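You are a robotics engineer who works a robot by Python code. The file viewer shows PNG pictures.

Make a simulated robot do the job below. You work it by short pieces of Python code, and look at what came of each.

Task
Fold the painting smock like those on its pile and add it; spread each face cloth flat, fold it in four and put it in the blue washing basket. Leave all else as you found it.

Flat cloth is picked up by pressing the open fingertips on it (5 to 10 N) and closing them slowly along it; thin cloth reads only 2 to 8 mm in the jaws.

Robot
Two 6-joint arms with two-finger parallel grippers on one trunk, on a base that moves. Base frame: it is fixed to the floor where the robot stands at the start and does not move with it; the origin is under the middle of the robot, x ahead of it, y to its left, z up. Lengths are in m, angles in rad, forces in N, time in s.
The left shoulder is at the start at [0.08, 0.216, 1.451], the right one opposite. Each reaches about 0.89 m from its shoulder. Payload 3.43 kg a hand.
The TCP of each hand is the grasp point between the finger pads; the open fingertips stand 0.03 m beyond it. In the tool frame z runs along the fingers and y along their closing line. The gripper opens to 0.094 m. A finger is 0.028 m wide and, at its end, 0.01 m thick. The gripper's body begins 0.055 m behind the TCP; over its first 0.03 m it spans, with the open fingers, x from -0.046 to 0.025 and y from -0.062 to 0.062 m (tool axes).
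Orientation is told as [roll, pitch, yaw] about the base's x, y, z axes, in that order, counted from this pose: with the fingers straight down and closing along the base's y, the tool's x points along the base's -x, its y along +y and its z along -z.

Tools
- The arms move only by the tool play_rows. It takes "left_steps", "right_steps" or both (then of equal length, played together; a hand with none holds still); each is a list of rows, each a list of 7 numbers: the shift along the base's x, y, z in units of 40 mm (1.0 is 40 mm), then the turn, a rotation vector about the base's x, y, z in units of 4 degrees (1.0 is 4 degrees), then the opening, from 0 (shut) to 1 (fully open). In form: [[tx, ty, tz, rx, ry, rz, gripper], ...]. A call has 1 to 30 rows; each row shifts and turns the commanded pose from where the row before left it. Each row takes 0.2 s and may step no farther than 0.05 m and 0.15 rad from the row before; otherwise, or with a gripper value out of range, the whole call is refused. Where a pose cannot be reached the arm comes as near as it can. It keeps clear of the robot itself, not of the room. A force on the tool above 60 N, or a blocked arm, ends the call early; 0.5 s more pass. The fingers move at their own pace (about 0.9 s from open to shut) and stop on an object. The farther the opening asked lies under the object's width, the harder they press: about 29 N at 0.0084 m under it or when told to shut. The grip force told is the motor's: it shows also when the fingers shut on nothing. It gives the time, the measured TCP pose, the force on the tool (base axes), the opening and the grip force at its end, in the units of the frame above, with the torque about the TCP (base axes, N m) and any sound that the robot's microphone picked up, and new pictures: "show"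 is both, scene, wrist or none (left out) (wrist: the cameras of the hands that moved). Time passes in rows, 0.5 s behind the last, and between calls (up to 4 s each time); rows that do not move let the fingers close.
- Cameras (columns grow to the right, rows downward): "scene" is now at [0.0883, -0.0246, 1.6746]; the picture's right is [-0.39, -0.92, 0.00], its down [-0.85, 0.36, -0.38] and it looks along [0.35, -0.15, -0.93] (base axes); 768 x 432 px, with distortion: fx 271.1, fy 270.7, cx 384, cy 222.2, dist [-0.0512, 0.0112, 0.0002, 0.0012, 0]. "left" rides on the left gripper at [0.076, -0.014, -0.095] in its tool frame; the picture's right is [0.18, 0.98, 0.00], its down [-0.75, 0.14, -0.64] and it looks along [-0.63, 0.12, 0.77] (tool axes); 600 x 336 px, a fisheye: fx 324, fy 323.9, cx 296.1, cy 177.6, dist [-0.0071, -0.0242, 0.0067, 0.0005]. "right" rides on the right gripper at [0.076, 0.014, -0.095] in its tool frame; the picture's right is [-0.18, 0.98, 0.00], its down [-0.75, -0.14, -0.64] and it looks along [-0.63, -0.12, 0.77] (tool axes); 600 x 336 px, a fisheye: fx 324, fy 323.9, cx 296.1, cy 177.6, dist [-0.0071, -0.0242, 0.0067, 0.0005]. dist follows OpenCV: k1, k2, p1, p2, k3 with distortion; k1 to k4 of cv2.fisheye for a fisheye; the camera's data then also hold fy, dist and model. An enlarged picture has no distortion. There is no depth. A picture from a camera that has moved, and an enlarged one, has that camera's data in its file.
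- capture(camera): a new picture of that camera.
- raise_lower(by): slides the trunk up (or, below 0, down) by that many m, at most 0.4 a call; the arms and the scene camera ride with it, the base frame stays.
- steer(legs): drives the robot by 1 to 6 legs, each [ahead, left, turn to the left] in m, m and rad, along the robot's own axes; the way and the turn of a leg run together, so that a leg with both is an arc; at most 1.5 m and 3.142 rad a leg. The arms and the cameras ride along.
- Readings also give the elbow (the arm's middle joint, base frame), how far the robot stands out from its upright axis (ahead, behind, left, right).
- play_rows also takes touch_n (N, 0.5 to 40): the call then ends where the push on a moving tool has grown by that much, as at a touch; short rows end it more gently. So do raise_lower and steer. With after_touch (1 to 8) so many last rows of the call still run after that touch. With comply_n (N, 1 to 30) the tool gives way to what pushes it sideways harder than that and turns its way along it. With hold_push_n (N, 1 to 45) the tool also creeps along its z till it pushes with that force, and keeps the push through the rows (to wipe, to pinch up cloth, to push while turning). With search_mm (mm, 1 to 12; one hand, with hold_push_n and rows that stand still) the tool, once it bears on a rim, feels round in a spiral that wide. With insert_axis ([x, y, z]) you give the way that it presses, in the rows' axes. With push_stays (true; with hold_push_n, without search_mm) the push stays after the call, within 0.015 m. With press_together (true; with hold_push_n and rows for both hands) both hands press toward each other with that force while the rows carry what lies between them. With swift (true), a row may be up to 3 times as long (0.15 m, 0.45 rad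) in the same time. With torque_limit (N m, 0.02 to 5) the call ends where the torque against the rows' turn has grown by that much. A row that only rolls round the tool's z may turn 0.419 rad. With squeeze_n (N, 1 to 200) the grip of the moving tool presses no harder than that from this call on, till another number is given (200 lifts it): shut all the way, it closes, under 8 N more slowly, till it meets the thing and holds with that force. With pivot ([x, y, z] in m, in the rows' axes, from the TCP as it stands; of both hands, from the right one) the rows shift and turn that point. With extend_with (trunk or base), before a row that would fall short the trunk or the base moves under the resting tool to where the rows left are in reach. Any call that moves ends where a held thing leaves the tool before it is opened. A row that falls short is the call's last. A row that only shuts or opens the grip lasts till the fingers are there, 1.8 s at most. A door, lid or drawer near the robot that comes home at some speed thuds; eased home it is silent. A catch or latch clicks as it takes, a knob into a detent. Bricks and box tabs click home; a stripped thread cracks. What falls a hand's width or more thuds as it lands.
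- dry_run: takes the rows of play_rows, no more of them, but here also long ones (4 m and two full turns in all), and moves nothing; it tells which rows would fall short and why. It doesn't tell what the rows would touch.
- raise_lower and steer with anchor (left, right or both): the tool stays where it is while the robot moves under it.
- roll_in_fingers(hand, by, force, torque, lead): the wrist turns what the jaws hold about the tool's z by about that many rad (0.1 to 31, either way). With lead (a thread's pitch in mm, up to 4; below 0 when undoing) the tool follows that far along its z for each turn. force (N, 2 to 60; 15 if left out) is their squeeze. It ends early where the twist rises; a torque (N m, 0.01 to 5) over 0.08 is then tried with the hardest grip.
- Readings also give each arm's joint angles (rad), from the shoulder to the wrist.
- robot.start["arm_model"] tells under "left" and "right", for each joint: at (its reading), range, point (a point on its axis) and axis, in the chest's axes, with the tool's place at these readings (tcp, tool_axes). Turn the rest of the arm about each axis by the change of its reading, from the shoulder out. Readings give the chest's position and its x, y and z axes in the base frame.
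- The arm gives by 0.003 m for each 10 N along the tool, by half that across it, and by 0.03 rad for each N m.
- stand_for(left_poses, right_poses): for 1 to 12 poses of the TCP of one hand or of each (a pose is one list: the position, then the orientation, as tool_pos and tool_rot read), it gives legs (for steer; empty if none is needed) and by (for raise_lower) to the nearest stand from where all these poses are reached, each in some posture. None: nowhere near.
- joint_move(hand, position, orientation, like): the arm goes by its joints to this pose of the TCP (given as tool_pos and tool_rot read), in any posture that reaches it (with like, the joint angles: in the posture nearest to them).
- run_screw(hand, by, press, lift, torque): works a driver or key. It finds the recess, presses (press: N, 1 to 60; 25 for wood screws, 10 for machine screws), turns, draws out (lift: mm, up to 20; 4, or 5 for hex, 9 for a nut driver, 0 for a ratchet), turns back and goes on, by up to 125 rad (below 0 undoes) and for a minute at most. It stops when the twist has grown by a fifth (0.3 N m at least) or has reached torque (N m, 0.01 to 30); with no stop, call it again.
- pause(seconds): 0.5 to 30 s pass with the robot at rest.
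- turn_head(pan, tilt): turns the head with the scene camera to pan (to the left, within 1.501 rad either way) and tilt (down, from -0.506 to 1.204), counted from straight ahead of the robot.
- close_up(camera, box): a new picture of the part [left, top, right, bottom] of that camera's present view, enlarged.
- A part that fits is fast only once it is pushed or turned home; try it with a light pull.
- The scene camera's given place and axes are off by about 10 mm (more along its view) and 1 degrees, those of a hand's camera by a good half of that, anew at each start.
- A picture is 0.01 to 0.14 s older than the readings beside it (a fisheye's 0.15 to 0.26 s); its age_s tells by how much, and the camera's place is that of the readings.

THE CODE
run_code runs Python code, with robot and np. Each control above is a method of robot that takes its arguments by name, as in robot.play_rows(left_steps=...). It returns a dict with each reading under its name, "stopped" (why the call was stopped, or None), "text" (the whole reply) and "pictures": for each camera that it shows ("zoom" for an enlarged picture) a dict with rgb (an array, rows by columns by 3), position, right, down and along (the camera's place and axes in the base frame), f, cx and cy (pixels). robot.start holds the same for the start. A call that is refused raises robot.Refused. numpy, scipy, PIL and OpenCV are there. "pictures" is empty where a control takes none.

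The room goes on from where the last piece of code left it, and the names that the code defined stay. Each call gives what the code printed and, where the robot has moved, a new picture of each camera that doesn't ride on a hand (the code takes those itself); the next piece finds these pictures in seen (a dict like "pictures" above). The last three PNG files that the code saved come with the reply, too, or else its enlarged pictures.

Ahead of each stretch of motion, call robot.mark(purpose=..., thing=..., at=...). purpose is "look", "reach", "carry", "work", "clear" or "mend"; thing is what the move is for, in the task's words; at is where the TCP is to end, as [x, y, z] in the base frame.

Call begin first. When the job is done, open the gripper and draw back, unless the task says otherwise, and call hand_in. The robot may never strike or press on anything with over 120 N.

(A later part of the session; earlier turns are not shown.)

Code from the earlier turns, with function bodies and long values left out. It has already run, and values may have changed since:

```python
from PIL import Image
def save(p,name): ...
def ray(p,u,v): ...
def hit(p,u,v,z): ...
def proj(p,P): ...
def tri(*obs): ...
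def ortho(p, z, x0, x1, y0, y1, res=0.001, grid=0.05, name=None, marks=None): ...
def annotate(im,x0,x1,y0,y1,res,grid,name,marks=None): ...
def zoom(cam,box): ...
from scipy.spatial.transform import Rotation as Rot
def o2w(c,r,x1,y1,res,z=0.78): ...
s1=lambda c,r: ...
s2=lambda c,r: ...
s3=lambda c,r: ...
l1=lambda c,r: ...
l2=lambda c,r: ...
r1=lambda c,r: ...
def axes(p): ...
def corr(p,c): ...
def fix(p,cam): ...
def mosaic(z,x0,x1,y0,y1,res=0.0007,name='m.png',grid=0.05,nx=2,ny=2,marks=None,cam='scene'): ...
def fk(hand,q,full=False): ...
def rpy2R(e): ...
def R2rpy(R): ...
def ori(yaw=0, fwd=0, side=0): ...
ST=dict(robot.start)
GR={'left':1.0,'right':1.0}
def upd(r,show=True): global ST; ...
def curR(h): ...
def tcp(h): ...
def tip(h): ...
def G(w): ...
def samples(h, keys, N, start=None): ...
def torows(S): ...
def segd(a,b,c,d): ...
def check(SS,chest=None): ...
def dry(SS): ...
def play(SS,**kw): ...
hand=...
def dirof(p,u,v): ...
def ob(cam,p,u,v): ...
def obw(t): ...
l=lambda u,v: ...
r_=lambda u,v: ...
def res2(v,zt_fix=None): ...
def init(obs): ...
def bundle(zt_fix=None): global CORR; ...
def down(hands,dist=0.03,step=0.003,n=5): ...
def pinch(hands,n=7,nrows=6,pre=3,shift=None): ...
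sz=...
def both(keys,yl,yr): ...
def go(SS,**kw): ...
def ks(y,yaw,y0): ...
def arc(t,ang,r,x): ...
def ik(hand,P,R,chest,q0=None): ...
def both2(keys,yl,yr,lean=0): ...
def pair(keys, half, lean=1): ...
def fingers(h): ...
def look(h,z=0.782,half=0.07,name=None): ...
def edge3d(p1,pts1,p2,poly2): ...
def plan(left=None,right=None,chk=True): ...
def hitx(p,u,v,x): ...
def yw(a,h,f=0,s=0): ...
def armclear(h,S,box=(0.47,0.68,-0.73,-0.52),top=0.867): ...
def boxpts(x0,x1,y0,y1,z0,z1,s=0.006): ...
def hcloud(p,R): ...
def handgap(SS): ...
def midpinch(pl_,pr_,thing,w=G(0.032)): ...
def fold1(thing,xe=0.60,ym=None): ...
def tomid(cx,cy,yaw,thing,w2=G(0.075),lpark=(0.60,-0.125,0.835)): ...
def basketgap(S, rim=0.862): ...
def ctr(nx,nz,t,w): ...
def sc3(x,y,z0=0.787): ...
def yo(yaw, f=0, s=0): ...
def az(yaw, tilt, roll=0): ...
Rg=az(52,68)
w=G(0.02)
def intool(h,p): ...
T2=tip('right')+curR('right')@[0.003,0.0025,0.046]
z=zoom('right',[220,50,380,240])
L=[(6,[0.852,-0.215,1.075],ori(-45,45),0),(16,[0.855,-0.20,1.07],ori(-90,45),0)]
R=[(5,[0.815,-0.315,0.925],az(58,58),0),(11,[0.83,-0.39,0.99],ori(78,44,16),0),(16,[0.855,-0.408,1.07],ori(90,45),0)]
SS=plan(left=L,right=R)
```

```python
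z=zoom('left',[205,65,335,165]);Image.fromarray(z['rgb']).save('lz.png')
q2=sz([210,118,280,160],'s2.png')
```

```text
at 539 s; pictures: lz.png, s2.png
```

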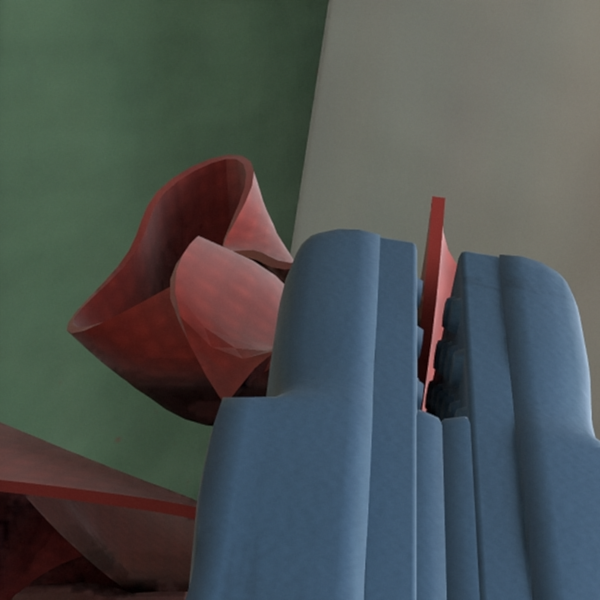

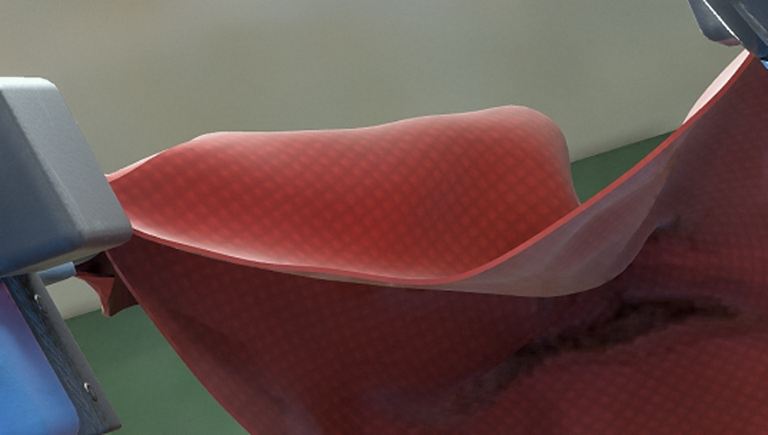

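```python
w=G(0.04)
R=[(8,[0.855,-0.385,1.09],ori(90,46),0)]
L=[(5,[0.835,-0.215,0.985],ori(-72,42,-8),0),(11,[0.812,-0.285,0.905],az(-42,55),0),(14,[0.81,-0.322,0.882],az(-38,60),0),(17,[0.81,-0.322,0.882],az(-38,60),w)]
SS=plan(left=L,right=R);handgap(SS)
print([round(float(np.linalg.norm(a[0]-b[0])),3) for a,b in zip(SS['left'],SS['right'])])
robot.mark(purpose='mend',thing='red face cloth',at=[0.79,-0.306,0.897])
go(SS)
upd(robot.pause(seconds=0.8),show=False)
pr=hand('right',name='r.png');pl=hand('left',name='l.png')
q=sz([220,100,350,220],'s.png')
```

```text
left max step 0.023 m 0.147 rad unreached [] camlow 0.854 q [-0.05 -0.04  0.    1.92  0.62 -1.02 -0.7 ]
right max step 0.006 m 0.003 rad unreached [] camlow 1.133 q [-0.54  0.56  0.    1.97 -0.39 -1.79 -1.26]
arm axes gap min 0.205 at 3
hand gap min 0.084 at 3
[0.209, 0.208, 0.204, 0.202, 0.203, 0.204, 0.205, 0.206, 0.207, 0.209, 0.21, 0.212, 0.215, 0.217, 0.22, 0.222, 0.222, 0.222, 0.222]
every row is in reach
t 547.9 stopped: None
  left tip [ 0.8092 -0.3221  0.8826] rpy [  0.3 -59.7 -38.6] F [0.4, -0.8, 2.1] w 0.0403 gf 0.0
  right tip [ 0.8552 -0.3845  1.0893] rpy [-45.9   0.1  90.1] F [2.4, 1.3, 0.1] w 0.0018 gf 16.6
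at 549 s; pictures: scene, r.png, l.png, s.png
```

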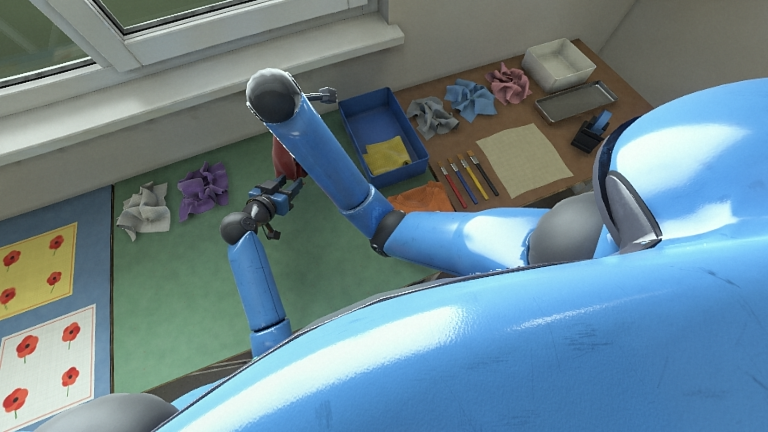

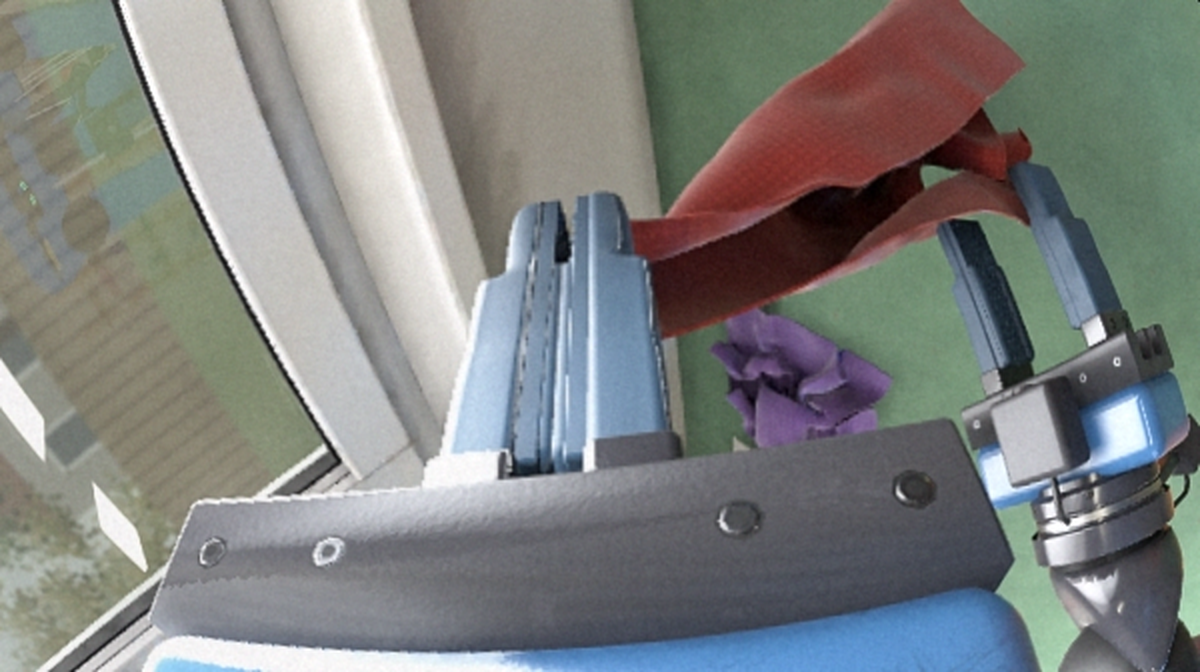

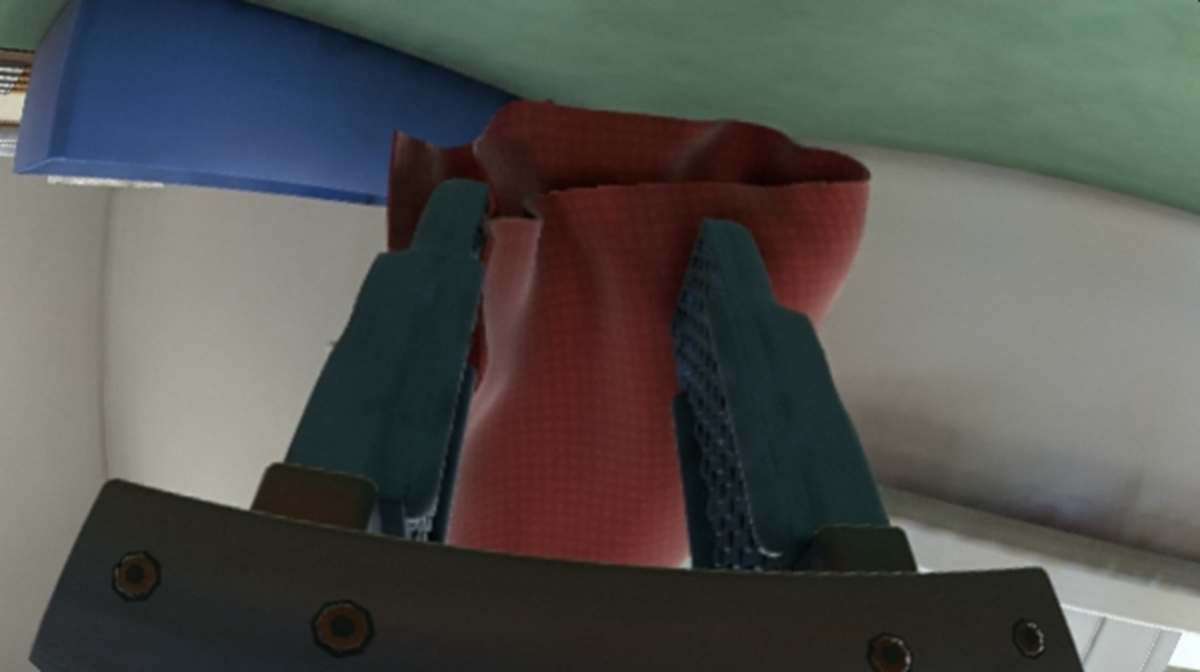

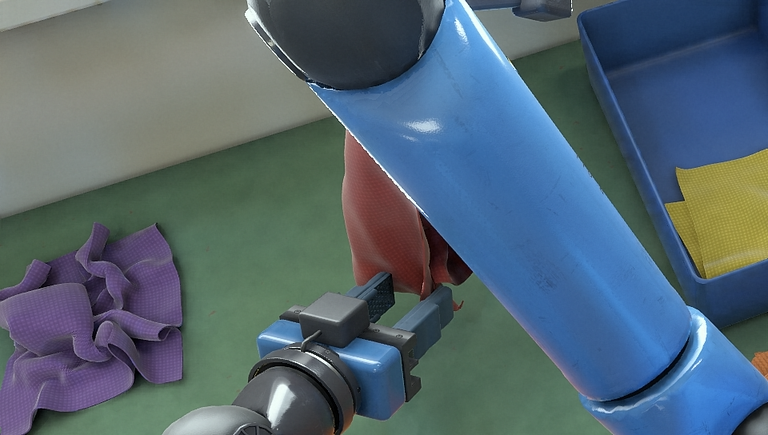

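```python
z=zoom('right',[450,50,560,160]);Image.fromarray(z['rgb']).save('rz.png');ZR=fix(z,'right')
z=zoom('left',[180,50,320,230]);Image.fromarray(z['rgb']).save('lz.png');ZL=fix(z,'left')
q2=sz([280,160,315,195],'s2.png')
```

```text
at 549 s; pictures: rz.png, lz.png, s2.png
```

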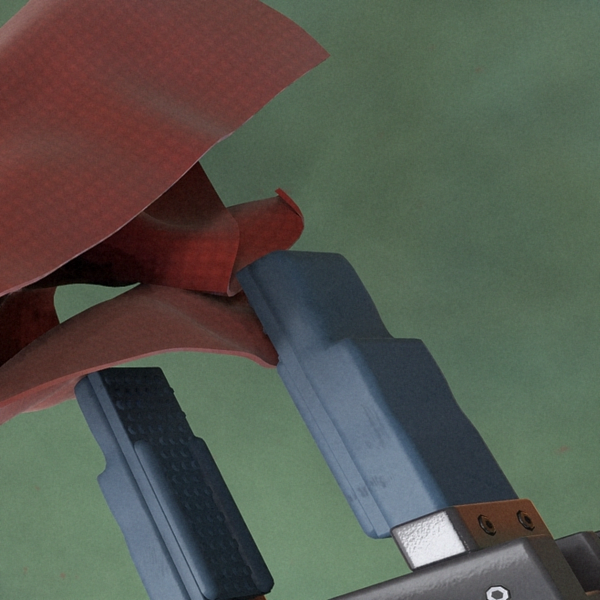

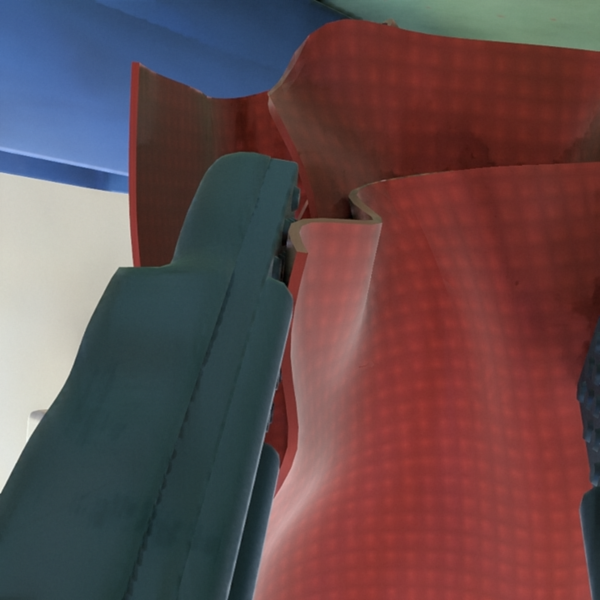

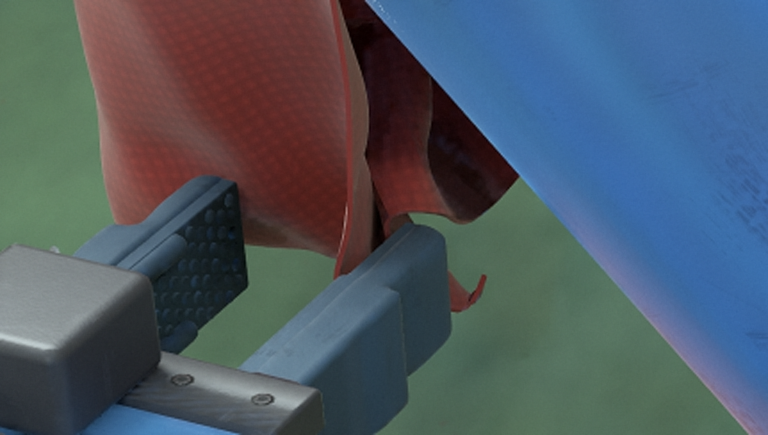

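```python
Rl=curR('left');T=tip('left')+Rl@[0,-0.010,-0.001]
SS=plan(left=[(4,T,Rl,G(0.006)),(5,T,Rl,0)],chk=False);play(SS)
upd(robot.play_rows(left_steps=[[0,0,0,0,0,0,0]]))
z=zoom('right',[450,50,560,160]);Image.fromarray(z['rgb']).save('rz.png')
z=zoom('left',[220,50,380,230]);Image.fromarray(z['rgb']).save('lz.png')
```

```text
t 550.9 stopped: None
  left tip [ 0.8025 -0.3298  0.8831] rpy [ -0.3 -59.8 -38. ] F [0.9, 0.5, 2.1] w 0.0021 gf 28.9
  right tip [ 0.8552 -0.3845  1.0893] rpy [-45.9   0.1  90.1] F [2.4, 1.3, 0.1] w 0.0018 gf 16.8
t 551.5 stopped: None
  left tip [ 0.8025 -0.3297  0.8831] rpy [ -0.3 -59.8 -38. ] F [0.9, 0.4, 2.3] w 0.0021 gf 29.0
  right tip [ 0.8552 -0.3845  1.0893] rpy [-45.9   0.1  90.1] F [2.5, 1.2, 0.1] w 0.0018 gf 17.0
at 552 s; pictures: scene, rz.png, lz.png
```

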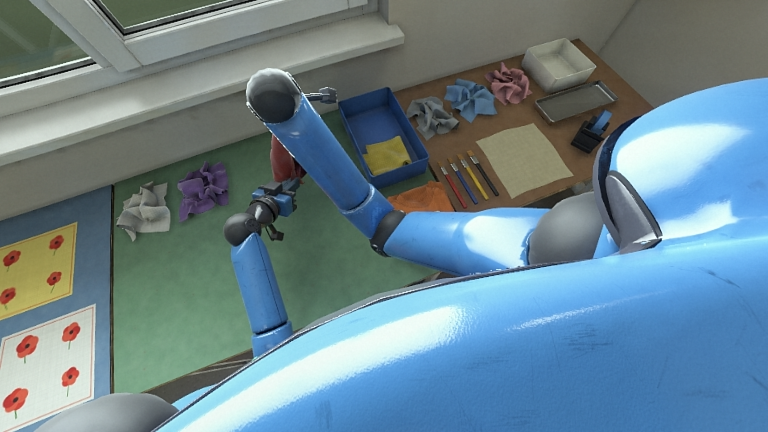

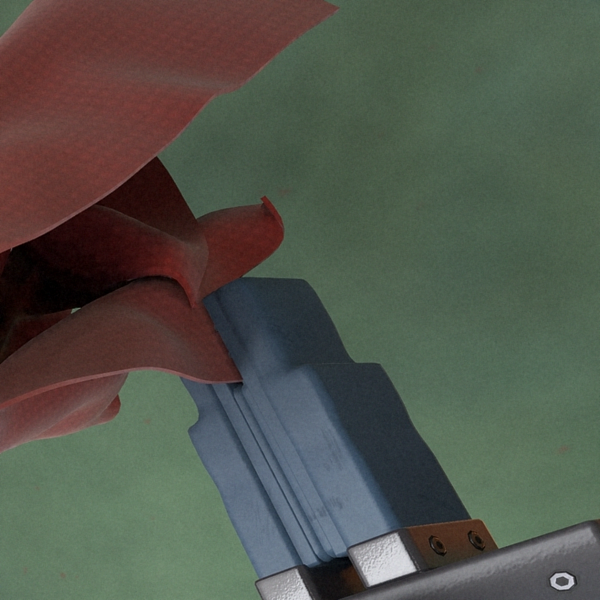

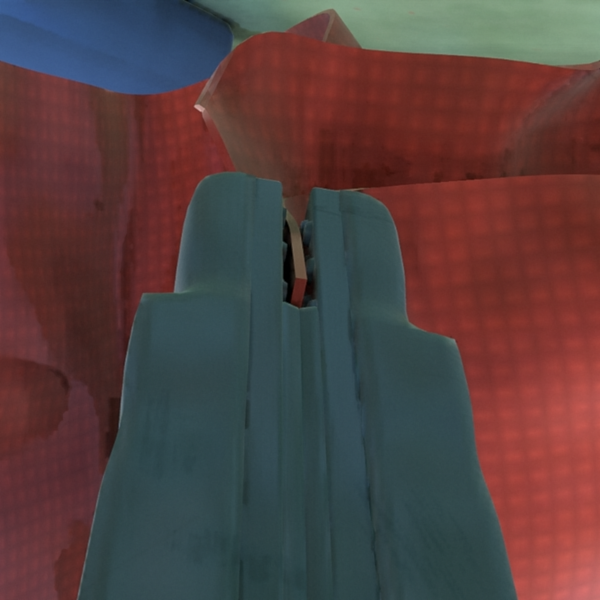

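```python
L=[(4,[0.795,-0.285,0.905],az(-44,55),0)]
SS=plan(left=L)
robot.mark(purpose='mend',thing='red face cloth',at=[0.778,-0.268,0.922])
go(SS)
pr=hand('right',name='r.png');pl=hand('left',name='l.png')
```

```text
left max step 0.018 m 0.045 rad unreached [] camlow 0.855 q [ 0.08  0.01  0.    2.    0.69 -1.32 -0.78]
right max step 0.000 m 0.000 rad unreached [] camlow 1.151 q [-0.54  0.56  0.    1.97 -0.39 -1.79 -1.26]
arm axes gap min 0.248 at 2
every row is in reach
t 553.2 stopped: None
  left tip [ 0.7944 -0.2844  0.9056] rpy [  0.1 -55.3 -44.1] F [-0.7, -1.0, 0.8] w 0.0021 gf 28.9
  right tip [ 0.8551 -0.3845  1.0893] rpy [-45.9   0.1  90.1] F [2.4, 1.3, 0.2] w 0.0018 gf 16.9
at 555 s; pictures: scene, r.png, l.png
```

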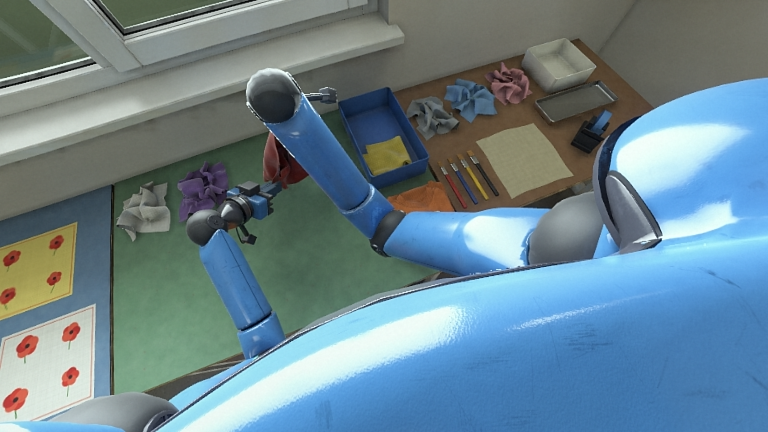

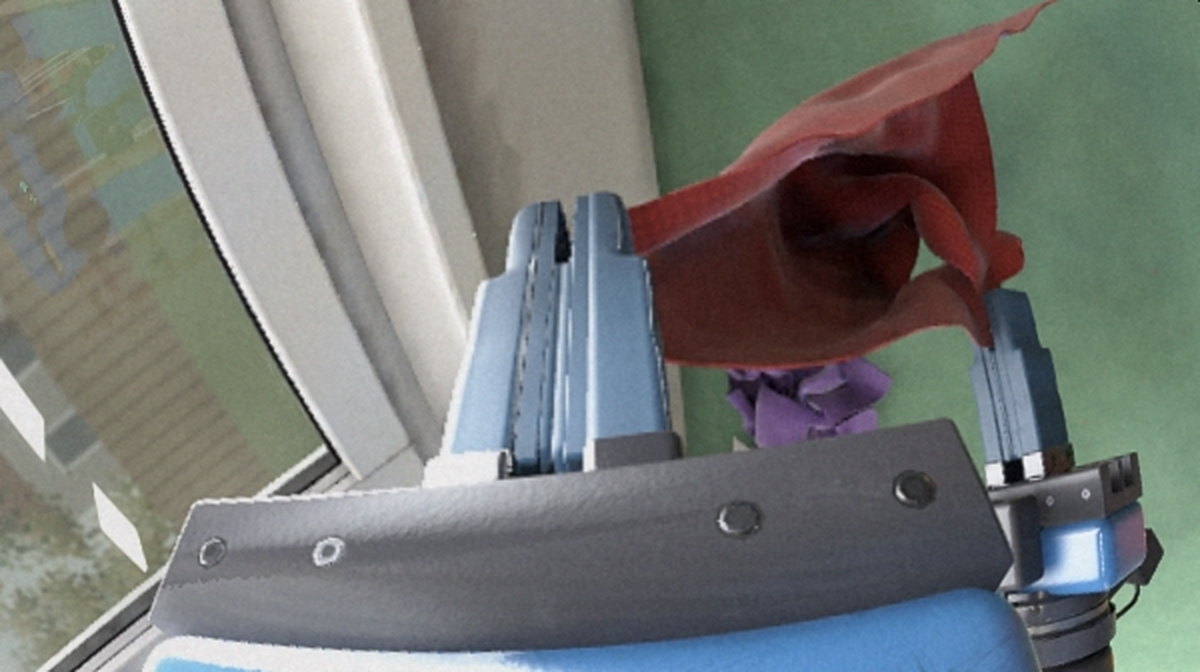

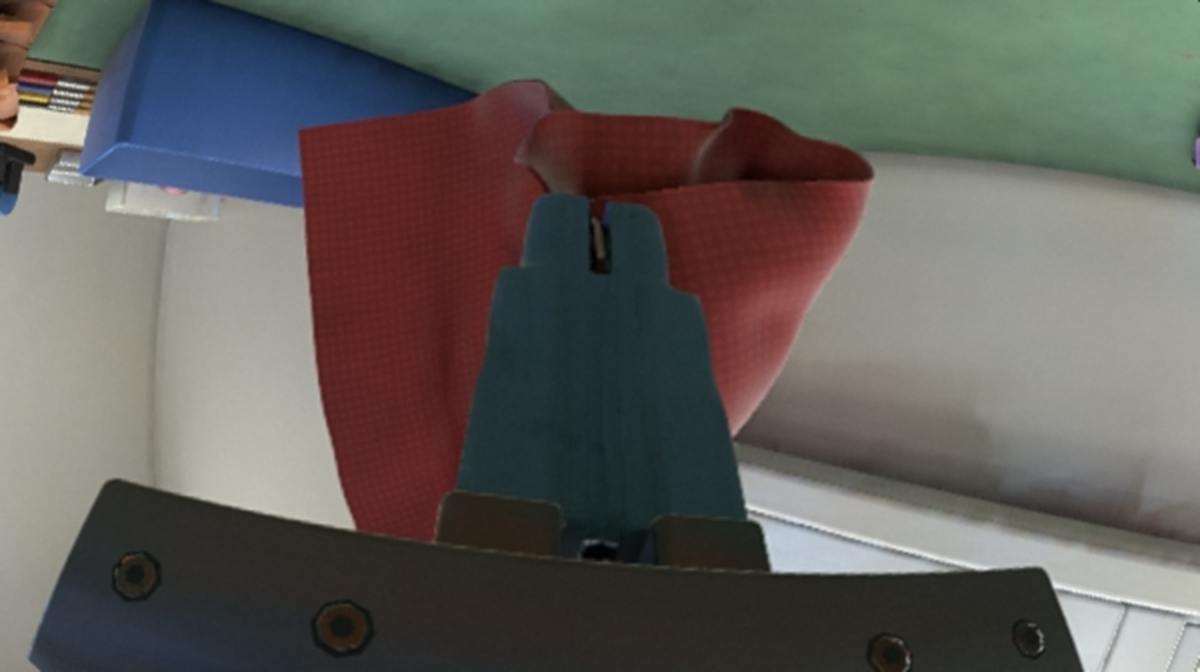

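```python
print(tip('left'),tip('right'),ST['left_gripper_width'],ST['right_gripper_width'])
pl=fix(hand('left',name='l.png'),'left');pr=fix(hand('right',name='r.png'),'right')
ps=fix(robot.capture(camera='scene')['pictures']['scene'],'scene')
uv=proj(ps,[tip('left'),tip('right'),[0.85,-0.35,0.78]]);print(uv)
c=uv.mean(0)
q=sz([c[0]-90,c[1]-60,c[0]+90,c[1]+60],'s.png')
```

```text
[ 0.79444646 -0.28442461  0.90561753] [ 0.85514161 -0.38449429  1.08932037] 0.0021 0.0018
[[276.95106767 184.40291564]
 [282.5377934  104.90335104]
 [307.31982998 184.01974131]]
at 556 s; pictures: l.png, r.png, s.png
```

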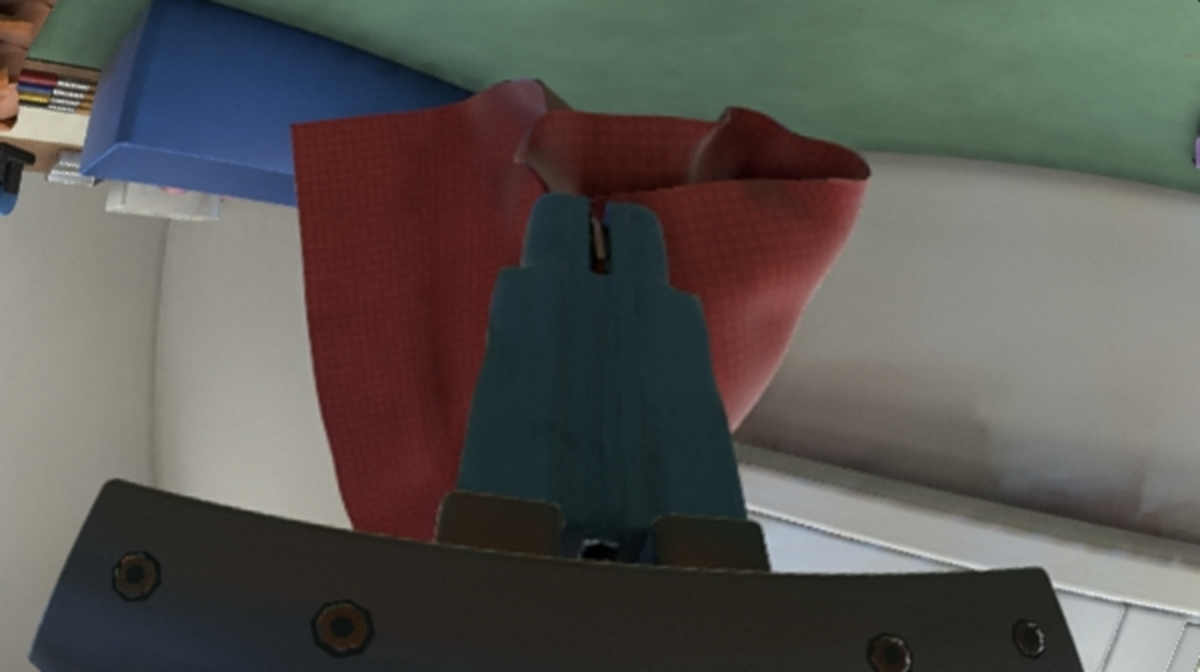

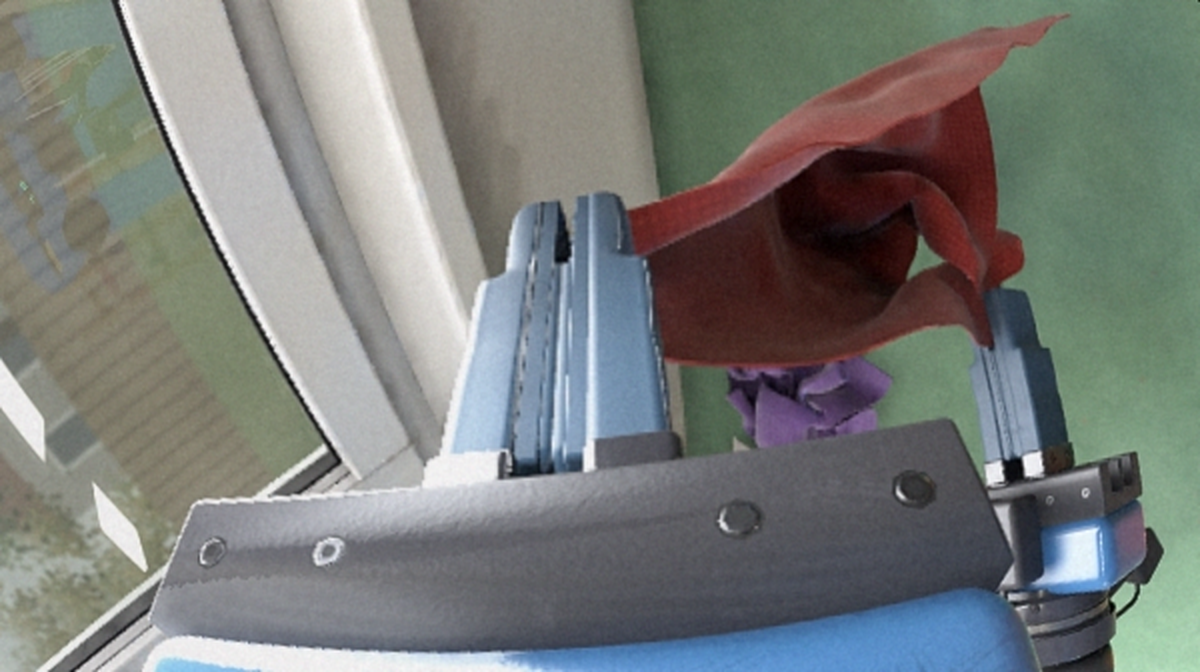

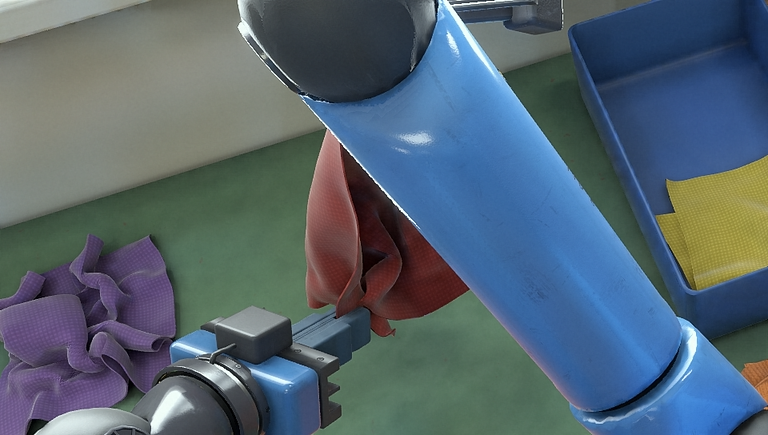

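```python
qr=sz([400,70,560,200],'r.png','right')
ql=sz([220,20,450,150],'l.png','left')
uv=proj(ps,[tip('left')])[0]
qs=sz([uv[0]-32,uv[1]-40,uv[0]+40,uv[1]+14],'s.png')
print(curR('left').round(3), curR('right').round(3))
```

```text
[[-0.409  0.695  0.592]
 [ 0.396  0.719 -0.571]
 [-0.822  0.001 -0.569]] [[ 0.002 -0.696  0.718]
 [-1.    -0.003  0.   ]
 [ 0.002 -0.718 -0.696]]
at 556 s; pictures: r.png, l.png, s.png
```

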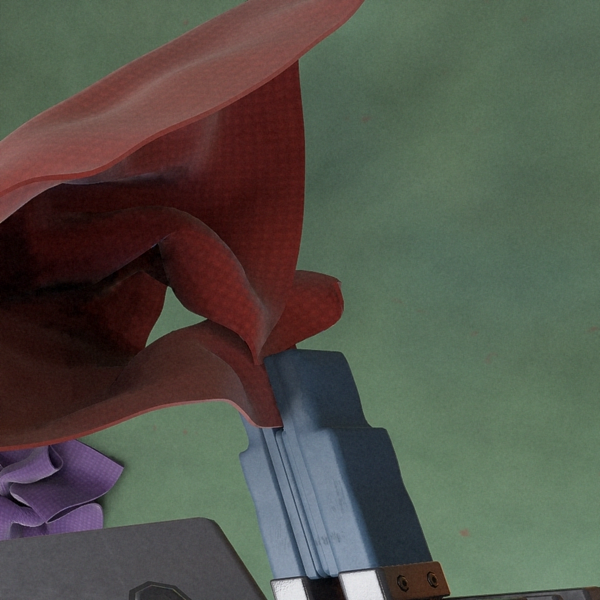

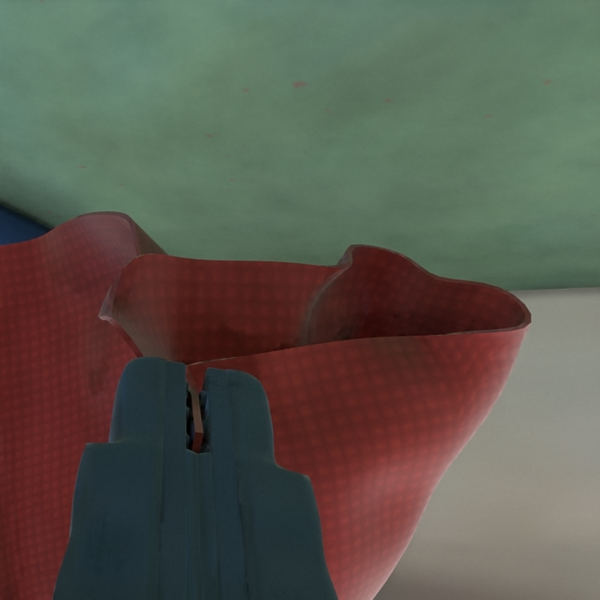

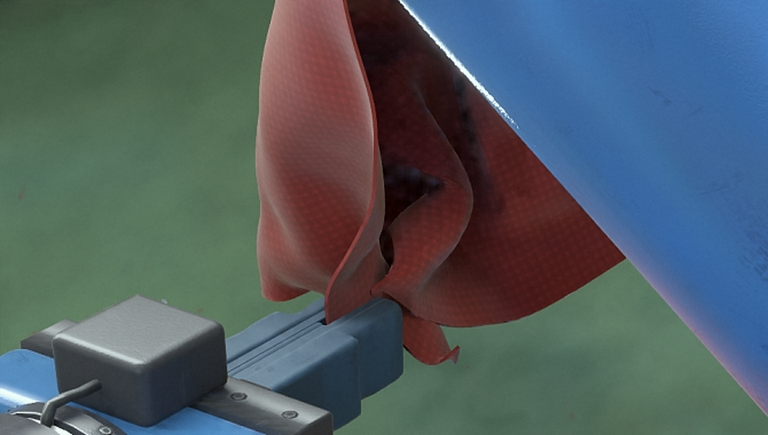

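```python
SS=plan(left=[(7,[0.815,-0.325,0.945],az(-44,60),0),(10,[0.815,-0.325,0.945],az(-44,60),G(0.02)),(12,[0.815,-0.325,0.945],az(-44,60),G(0.02))],
        right=[(7,[0.855,-0.3845,1.15],ori(90,53),0),(12,[0.855,-0.3845,1.15],ori(90,53),0)])
handgap(SS)
r=dry(SS)
```

```text
left max step 0.012 m 0.017 rad unreached [] camlow 0.889 q [-0.01  0.06  0.    2.01  0.68 -1.25 -0.69]
right max step 0.012 m 0.026 rad unreached [] camlow 1.151 q [-0.57  0.62  0.    2.04 -0.46 -1.79 -1.31]
arm axes gap min 0.241 at 7
hand gap min 0.105 at 7
every row is in reach
at 556 s; pictures: scene
```

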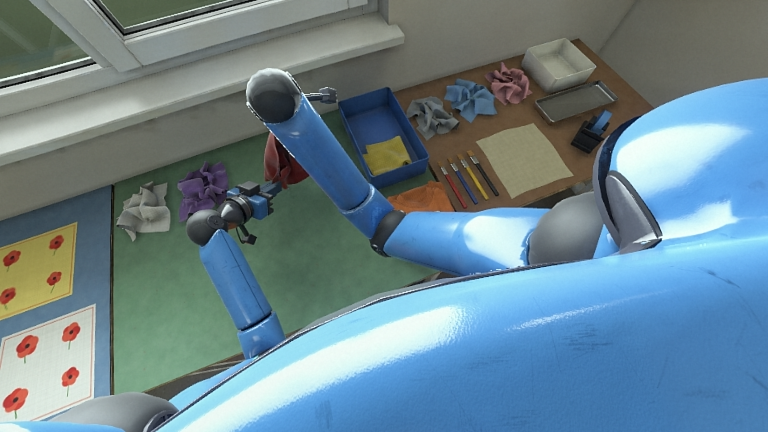

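```python
robot.mark(purpose='mend',thing='red face cloth',at=[0.796,-0.307,0.96])
play(SS)
pl=fix(hand('left',name='l.png'),'left');pr=fix(hand('right',name='r.png'),'right')
```

```text
t 558.7 stopped: None
  left tip [ 0.8158 -0.3252  0.9443] rpy [  0.6 -60.  -44.2] F [-1.5, 0.4, 1.2] w 0.0203 gf 0.1
  right tip [ 0.8549 -0.3846  1.1497] rpy [-53.2   0.   90. ] F [1.7, 1.3, 0.3] w 0.0018 gf 17.1
at 561 s; pictures: scene, l.png, r.png
```

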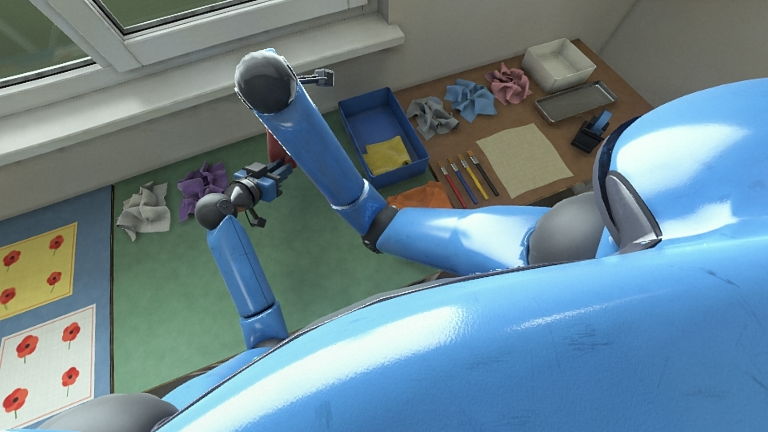

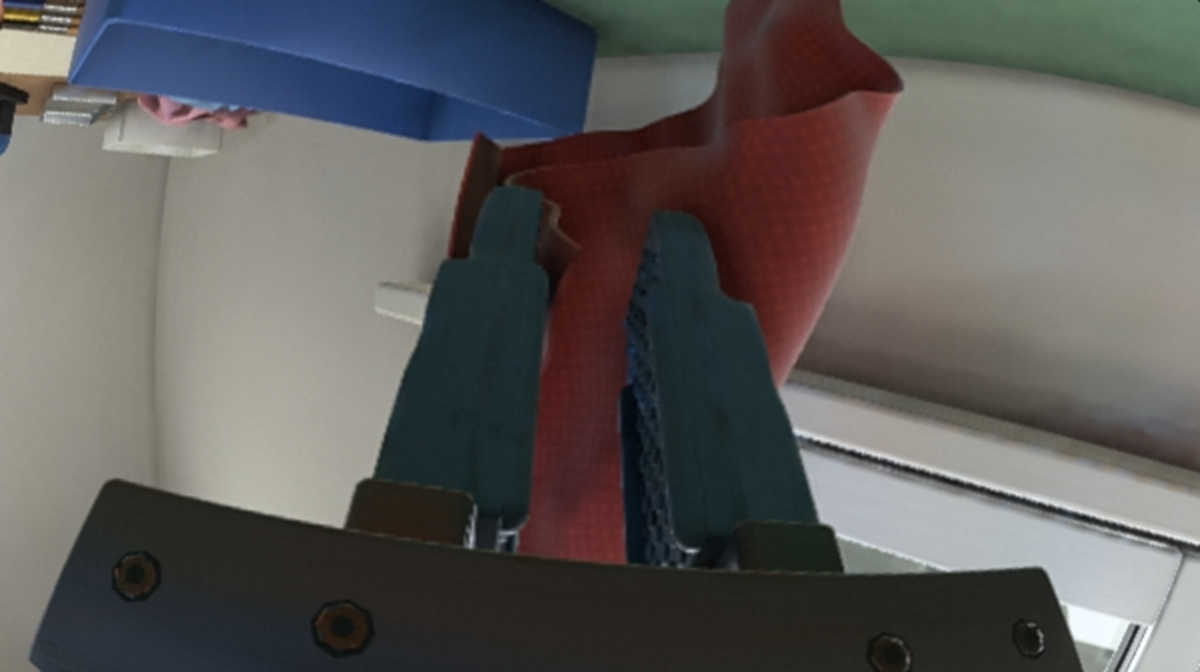

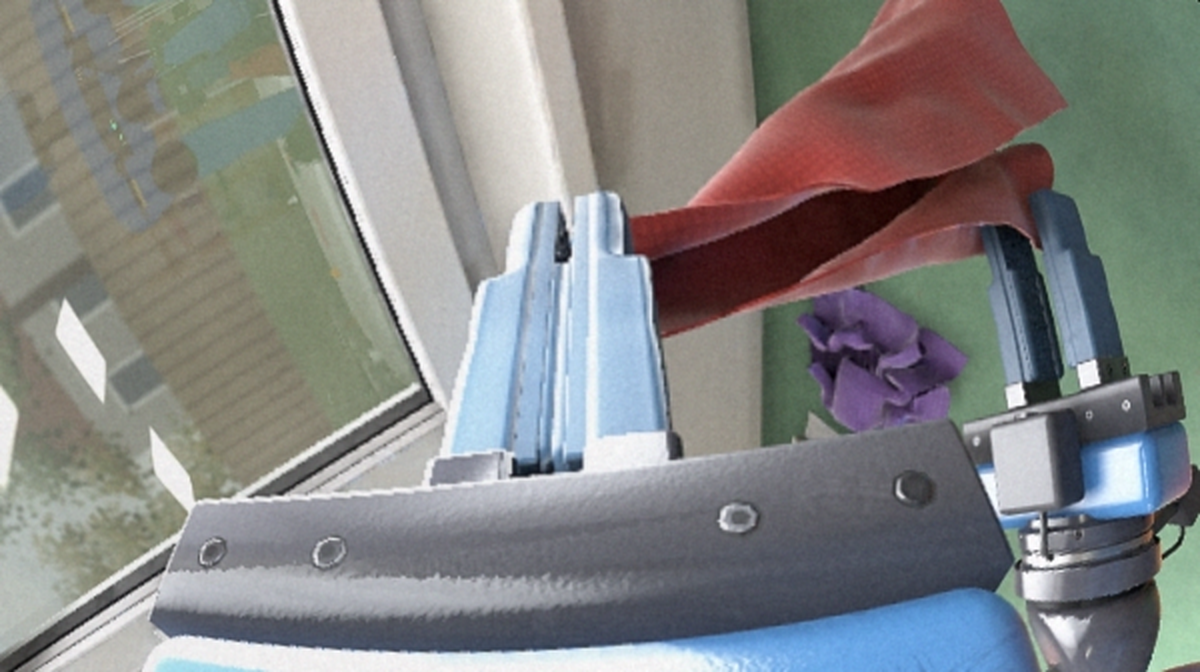

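```python
ql=sz([200,40,380,170],'l.png','left')
qr=sz([440,40,580,170],'r.png','right')
uv=proj(ps,[tip('left')])[0]
qs=sz([uv[0]-32,uv[1]-30,uv[0]+40,uv[1]+24],'s.png')
```

```text
at 562 s; pictures: l.png, r.png, s.png
```

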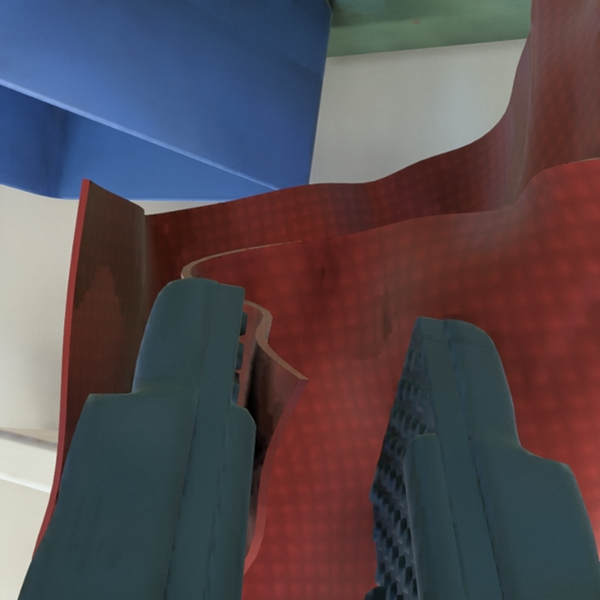

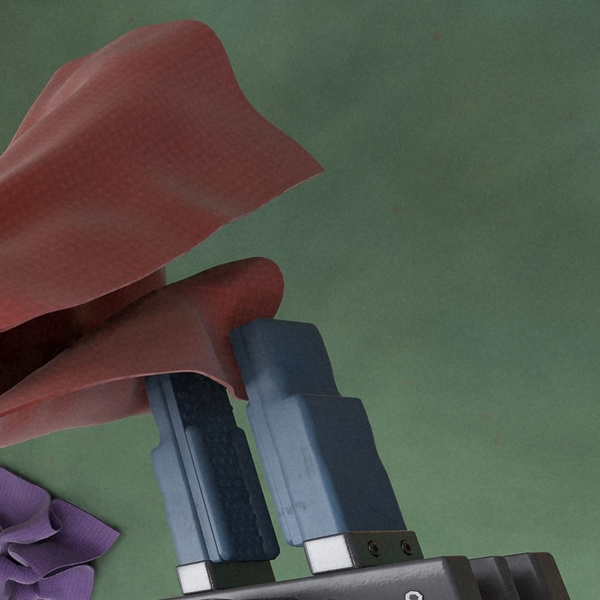

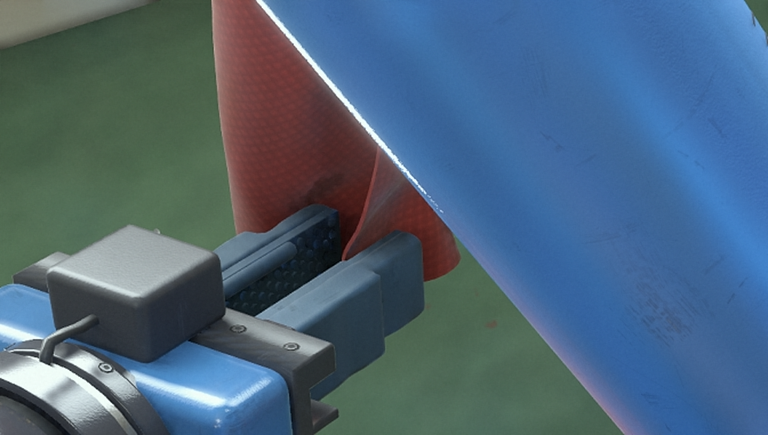

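```python
X=tri((ql,307,378),(qs,345,260));print(X,intool('left',X[0]))
X=tri((ql,307,378),(qr,245,400));print(X,intool('left',X[0]))
X=tri((ql,183,272),(qr,284,285));print(X,intool('left',X[0]))
X=tri((ql,183,272),(qs,458,262));print(X,intool('left',X[0]))
X=tri((ql,84,180),(qr,324,171));print(X,intool('left',X[0]))
```

```text
(array([ 0.8126, -0.3218,  0.9433]), [0.0023, 0.0023]) [ 0.0032  0.0002 -0.0036]
(array([ 0.8018, -0.311 ,  0.944 ]), [0.004, 0.004]) [ 0.0102  0.0006 -0.0171]
(array([ 0.809 , -0.3444,  0.9308]), [0.001, 0.001]) [ 0.0074 -0.0187  0.0139]
(array([ 0.8127, -0.352 ,  0.9286]), [0.002, 0.002]) [ 0.0054 -0.0216  0.0219]
(array([ 0.8142, -0.3752,  0.917 ]), [0.0005, 0.0005]) [ 0.0068 -0.0374  0.0424]
at 562 s; pictures: none, as the robot has not moved
```

```python
R0=curR('left');t0=tip('left');p=t0-0.006*R0[:,1]+0.002*R0[:,2]
SS=plan(left=[(3,p,R0,0),(5,p,R0,0)])
robot.mark(purpose='mend',thing='red face cloth',at=(p-0.03*R0[:,2]).round(3).tolist())
play(SS)
ql=sz([200,40,380,170],'l.png','left')
qr=sz([440,40,580,170],'r.png','right')
```

```text
left max step 0.003 m 0.000 rad unreached [] camlow 0.915 q [-0.03  0.05  0.    2.02  0.66 -1.24 -0.67]
right max step 0.000 m 0.000 rad unreached [] camlow 1.200 q [-0.57  0.61  0.    2.04 -0.46 -1.79 -1.31]
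arm axes gap min 0.239 at 3
t 562.7 stopped: None
  left tip [ 0.813  -0.3306  0.9429] rpy [  0.5 -60.  -44.6] F [-1.2, 0.6, 1.9] w 0.0018 gf 28.7
  right tip [ 0.8549 -0.3846  1.1498] rpy [-53.2   0.   90. ] F [1.6, 1.3, 0.2] w 0.0018 gf 17.6
at 565 s; pictures: scene, l.png, r.png
```

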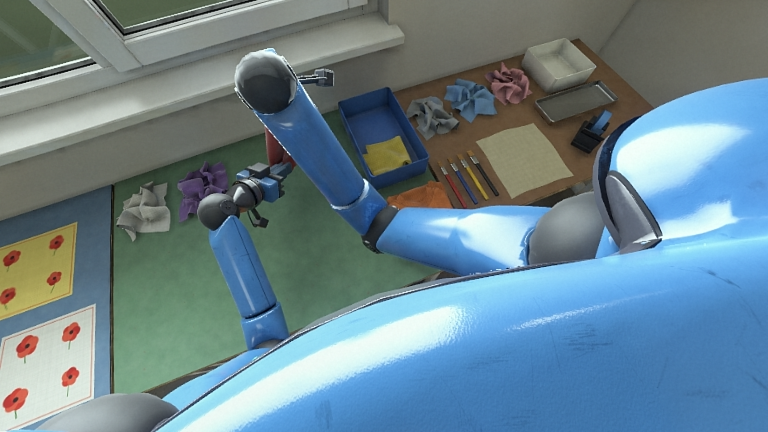

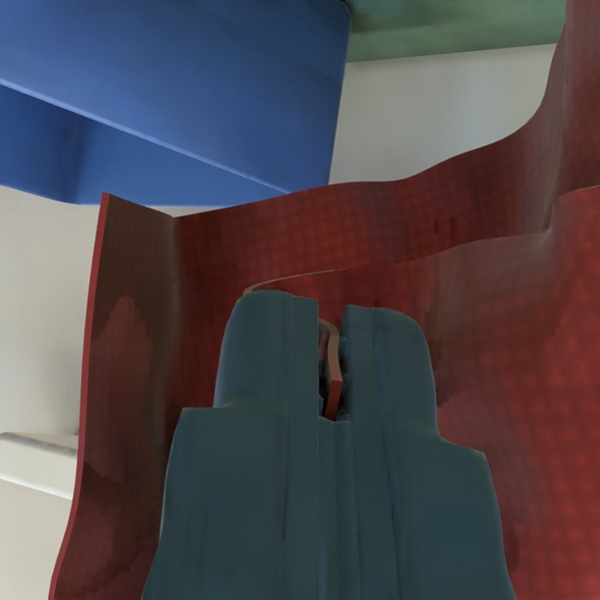

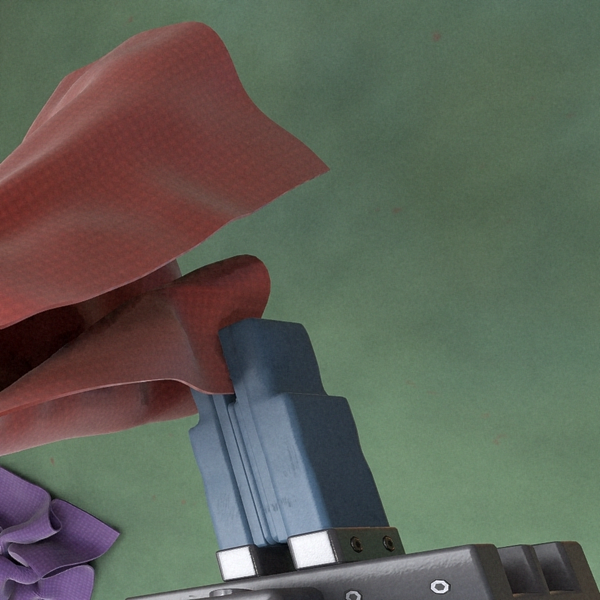

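```python
from scipy.spatial.transform import Slerp
r0=tip('right');l0=tip('left');r1=np.array([0.855,-0.415,1.07]);d0=l0-r0;d1=np.array([0,0.208,0])
sl=Slerp([0,1],Rot.from_matrix([curR('left'),ori(-90,45)]))
L=[];R_=[]
for t,s in((4,0.2),(8,0.5),(12,0.8),(16,1.0)):
    om=np.arccos(d0@d1/np.linalg.norm(d0)/np.linalg.norm(d1))
    u=(np.sin((1-s)*om)*d0/np.linalg.norm(d0)+np.sin(s*om)*d1/np.linalg.norm(d1))/np.sin(om)
    rr=r0+(r1-r0)*s
    L.append((t,rr+u*(0.21),sl(s).as_matrix(),0));R_.append((t,rr,ori(90,53-8*s),0))
SS=plan(left=L,right=R_);handgap(SS)
robot.mark(purpose='work',thing='red face cloth',at=[0.834,-0.205,1.091])
go(SS)
pl=fix(hand('left',name='l.png'),'left');pr=fix(hand('right',name='r.png'),'right')
```

```text
left max step 0.016 m 0.099 rad unreached [] camlow 0.915 q [-0.07  0.41  0.    2.18 -0.05 -1.81 -1.53]
right max step 0.007 m 0.011 rad unreached [] camlow 1.133 q [-0.48  0.5   0.    2.01 -0.34 -1.77 -1.29]
arm axes gap min 0.210 at 16
hand gap min 0.090 at 16
every row is in reach
t 568.9 stopped: None
  left tip [ 0.8547 -0.2056  1.0702] rpy [ 45.2   0.1 -89.8] F [1.0, -0.9, 0.1] w 0.0018 gf 29.2
  right tip [ 0.8551 -0.4151  1.0702] rpy [-44.9  -0.1  89.8] F [1.8, 1.5, 3.3] w 0.0018 gf 17.0
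at 570 s; pictures: scene, l.png, r.png
```

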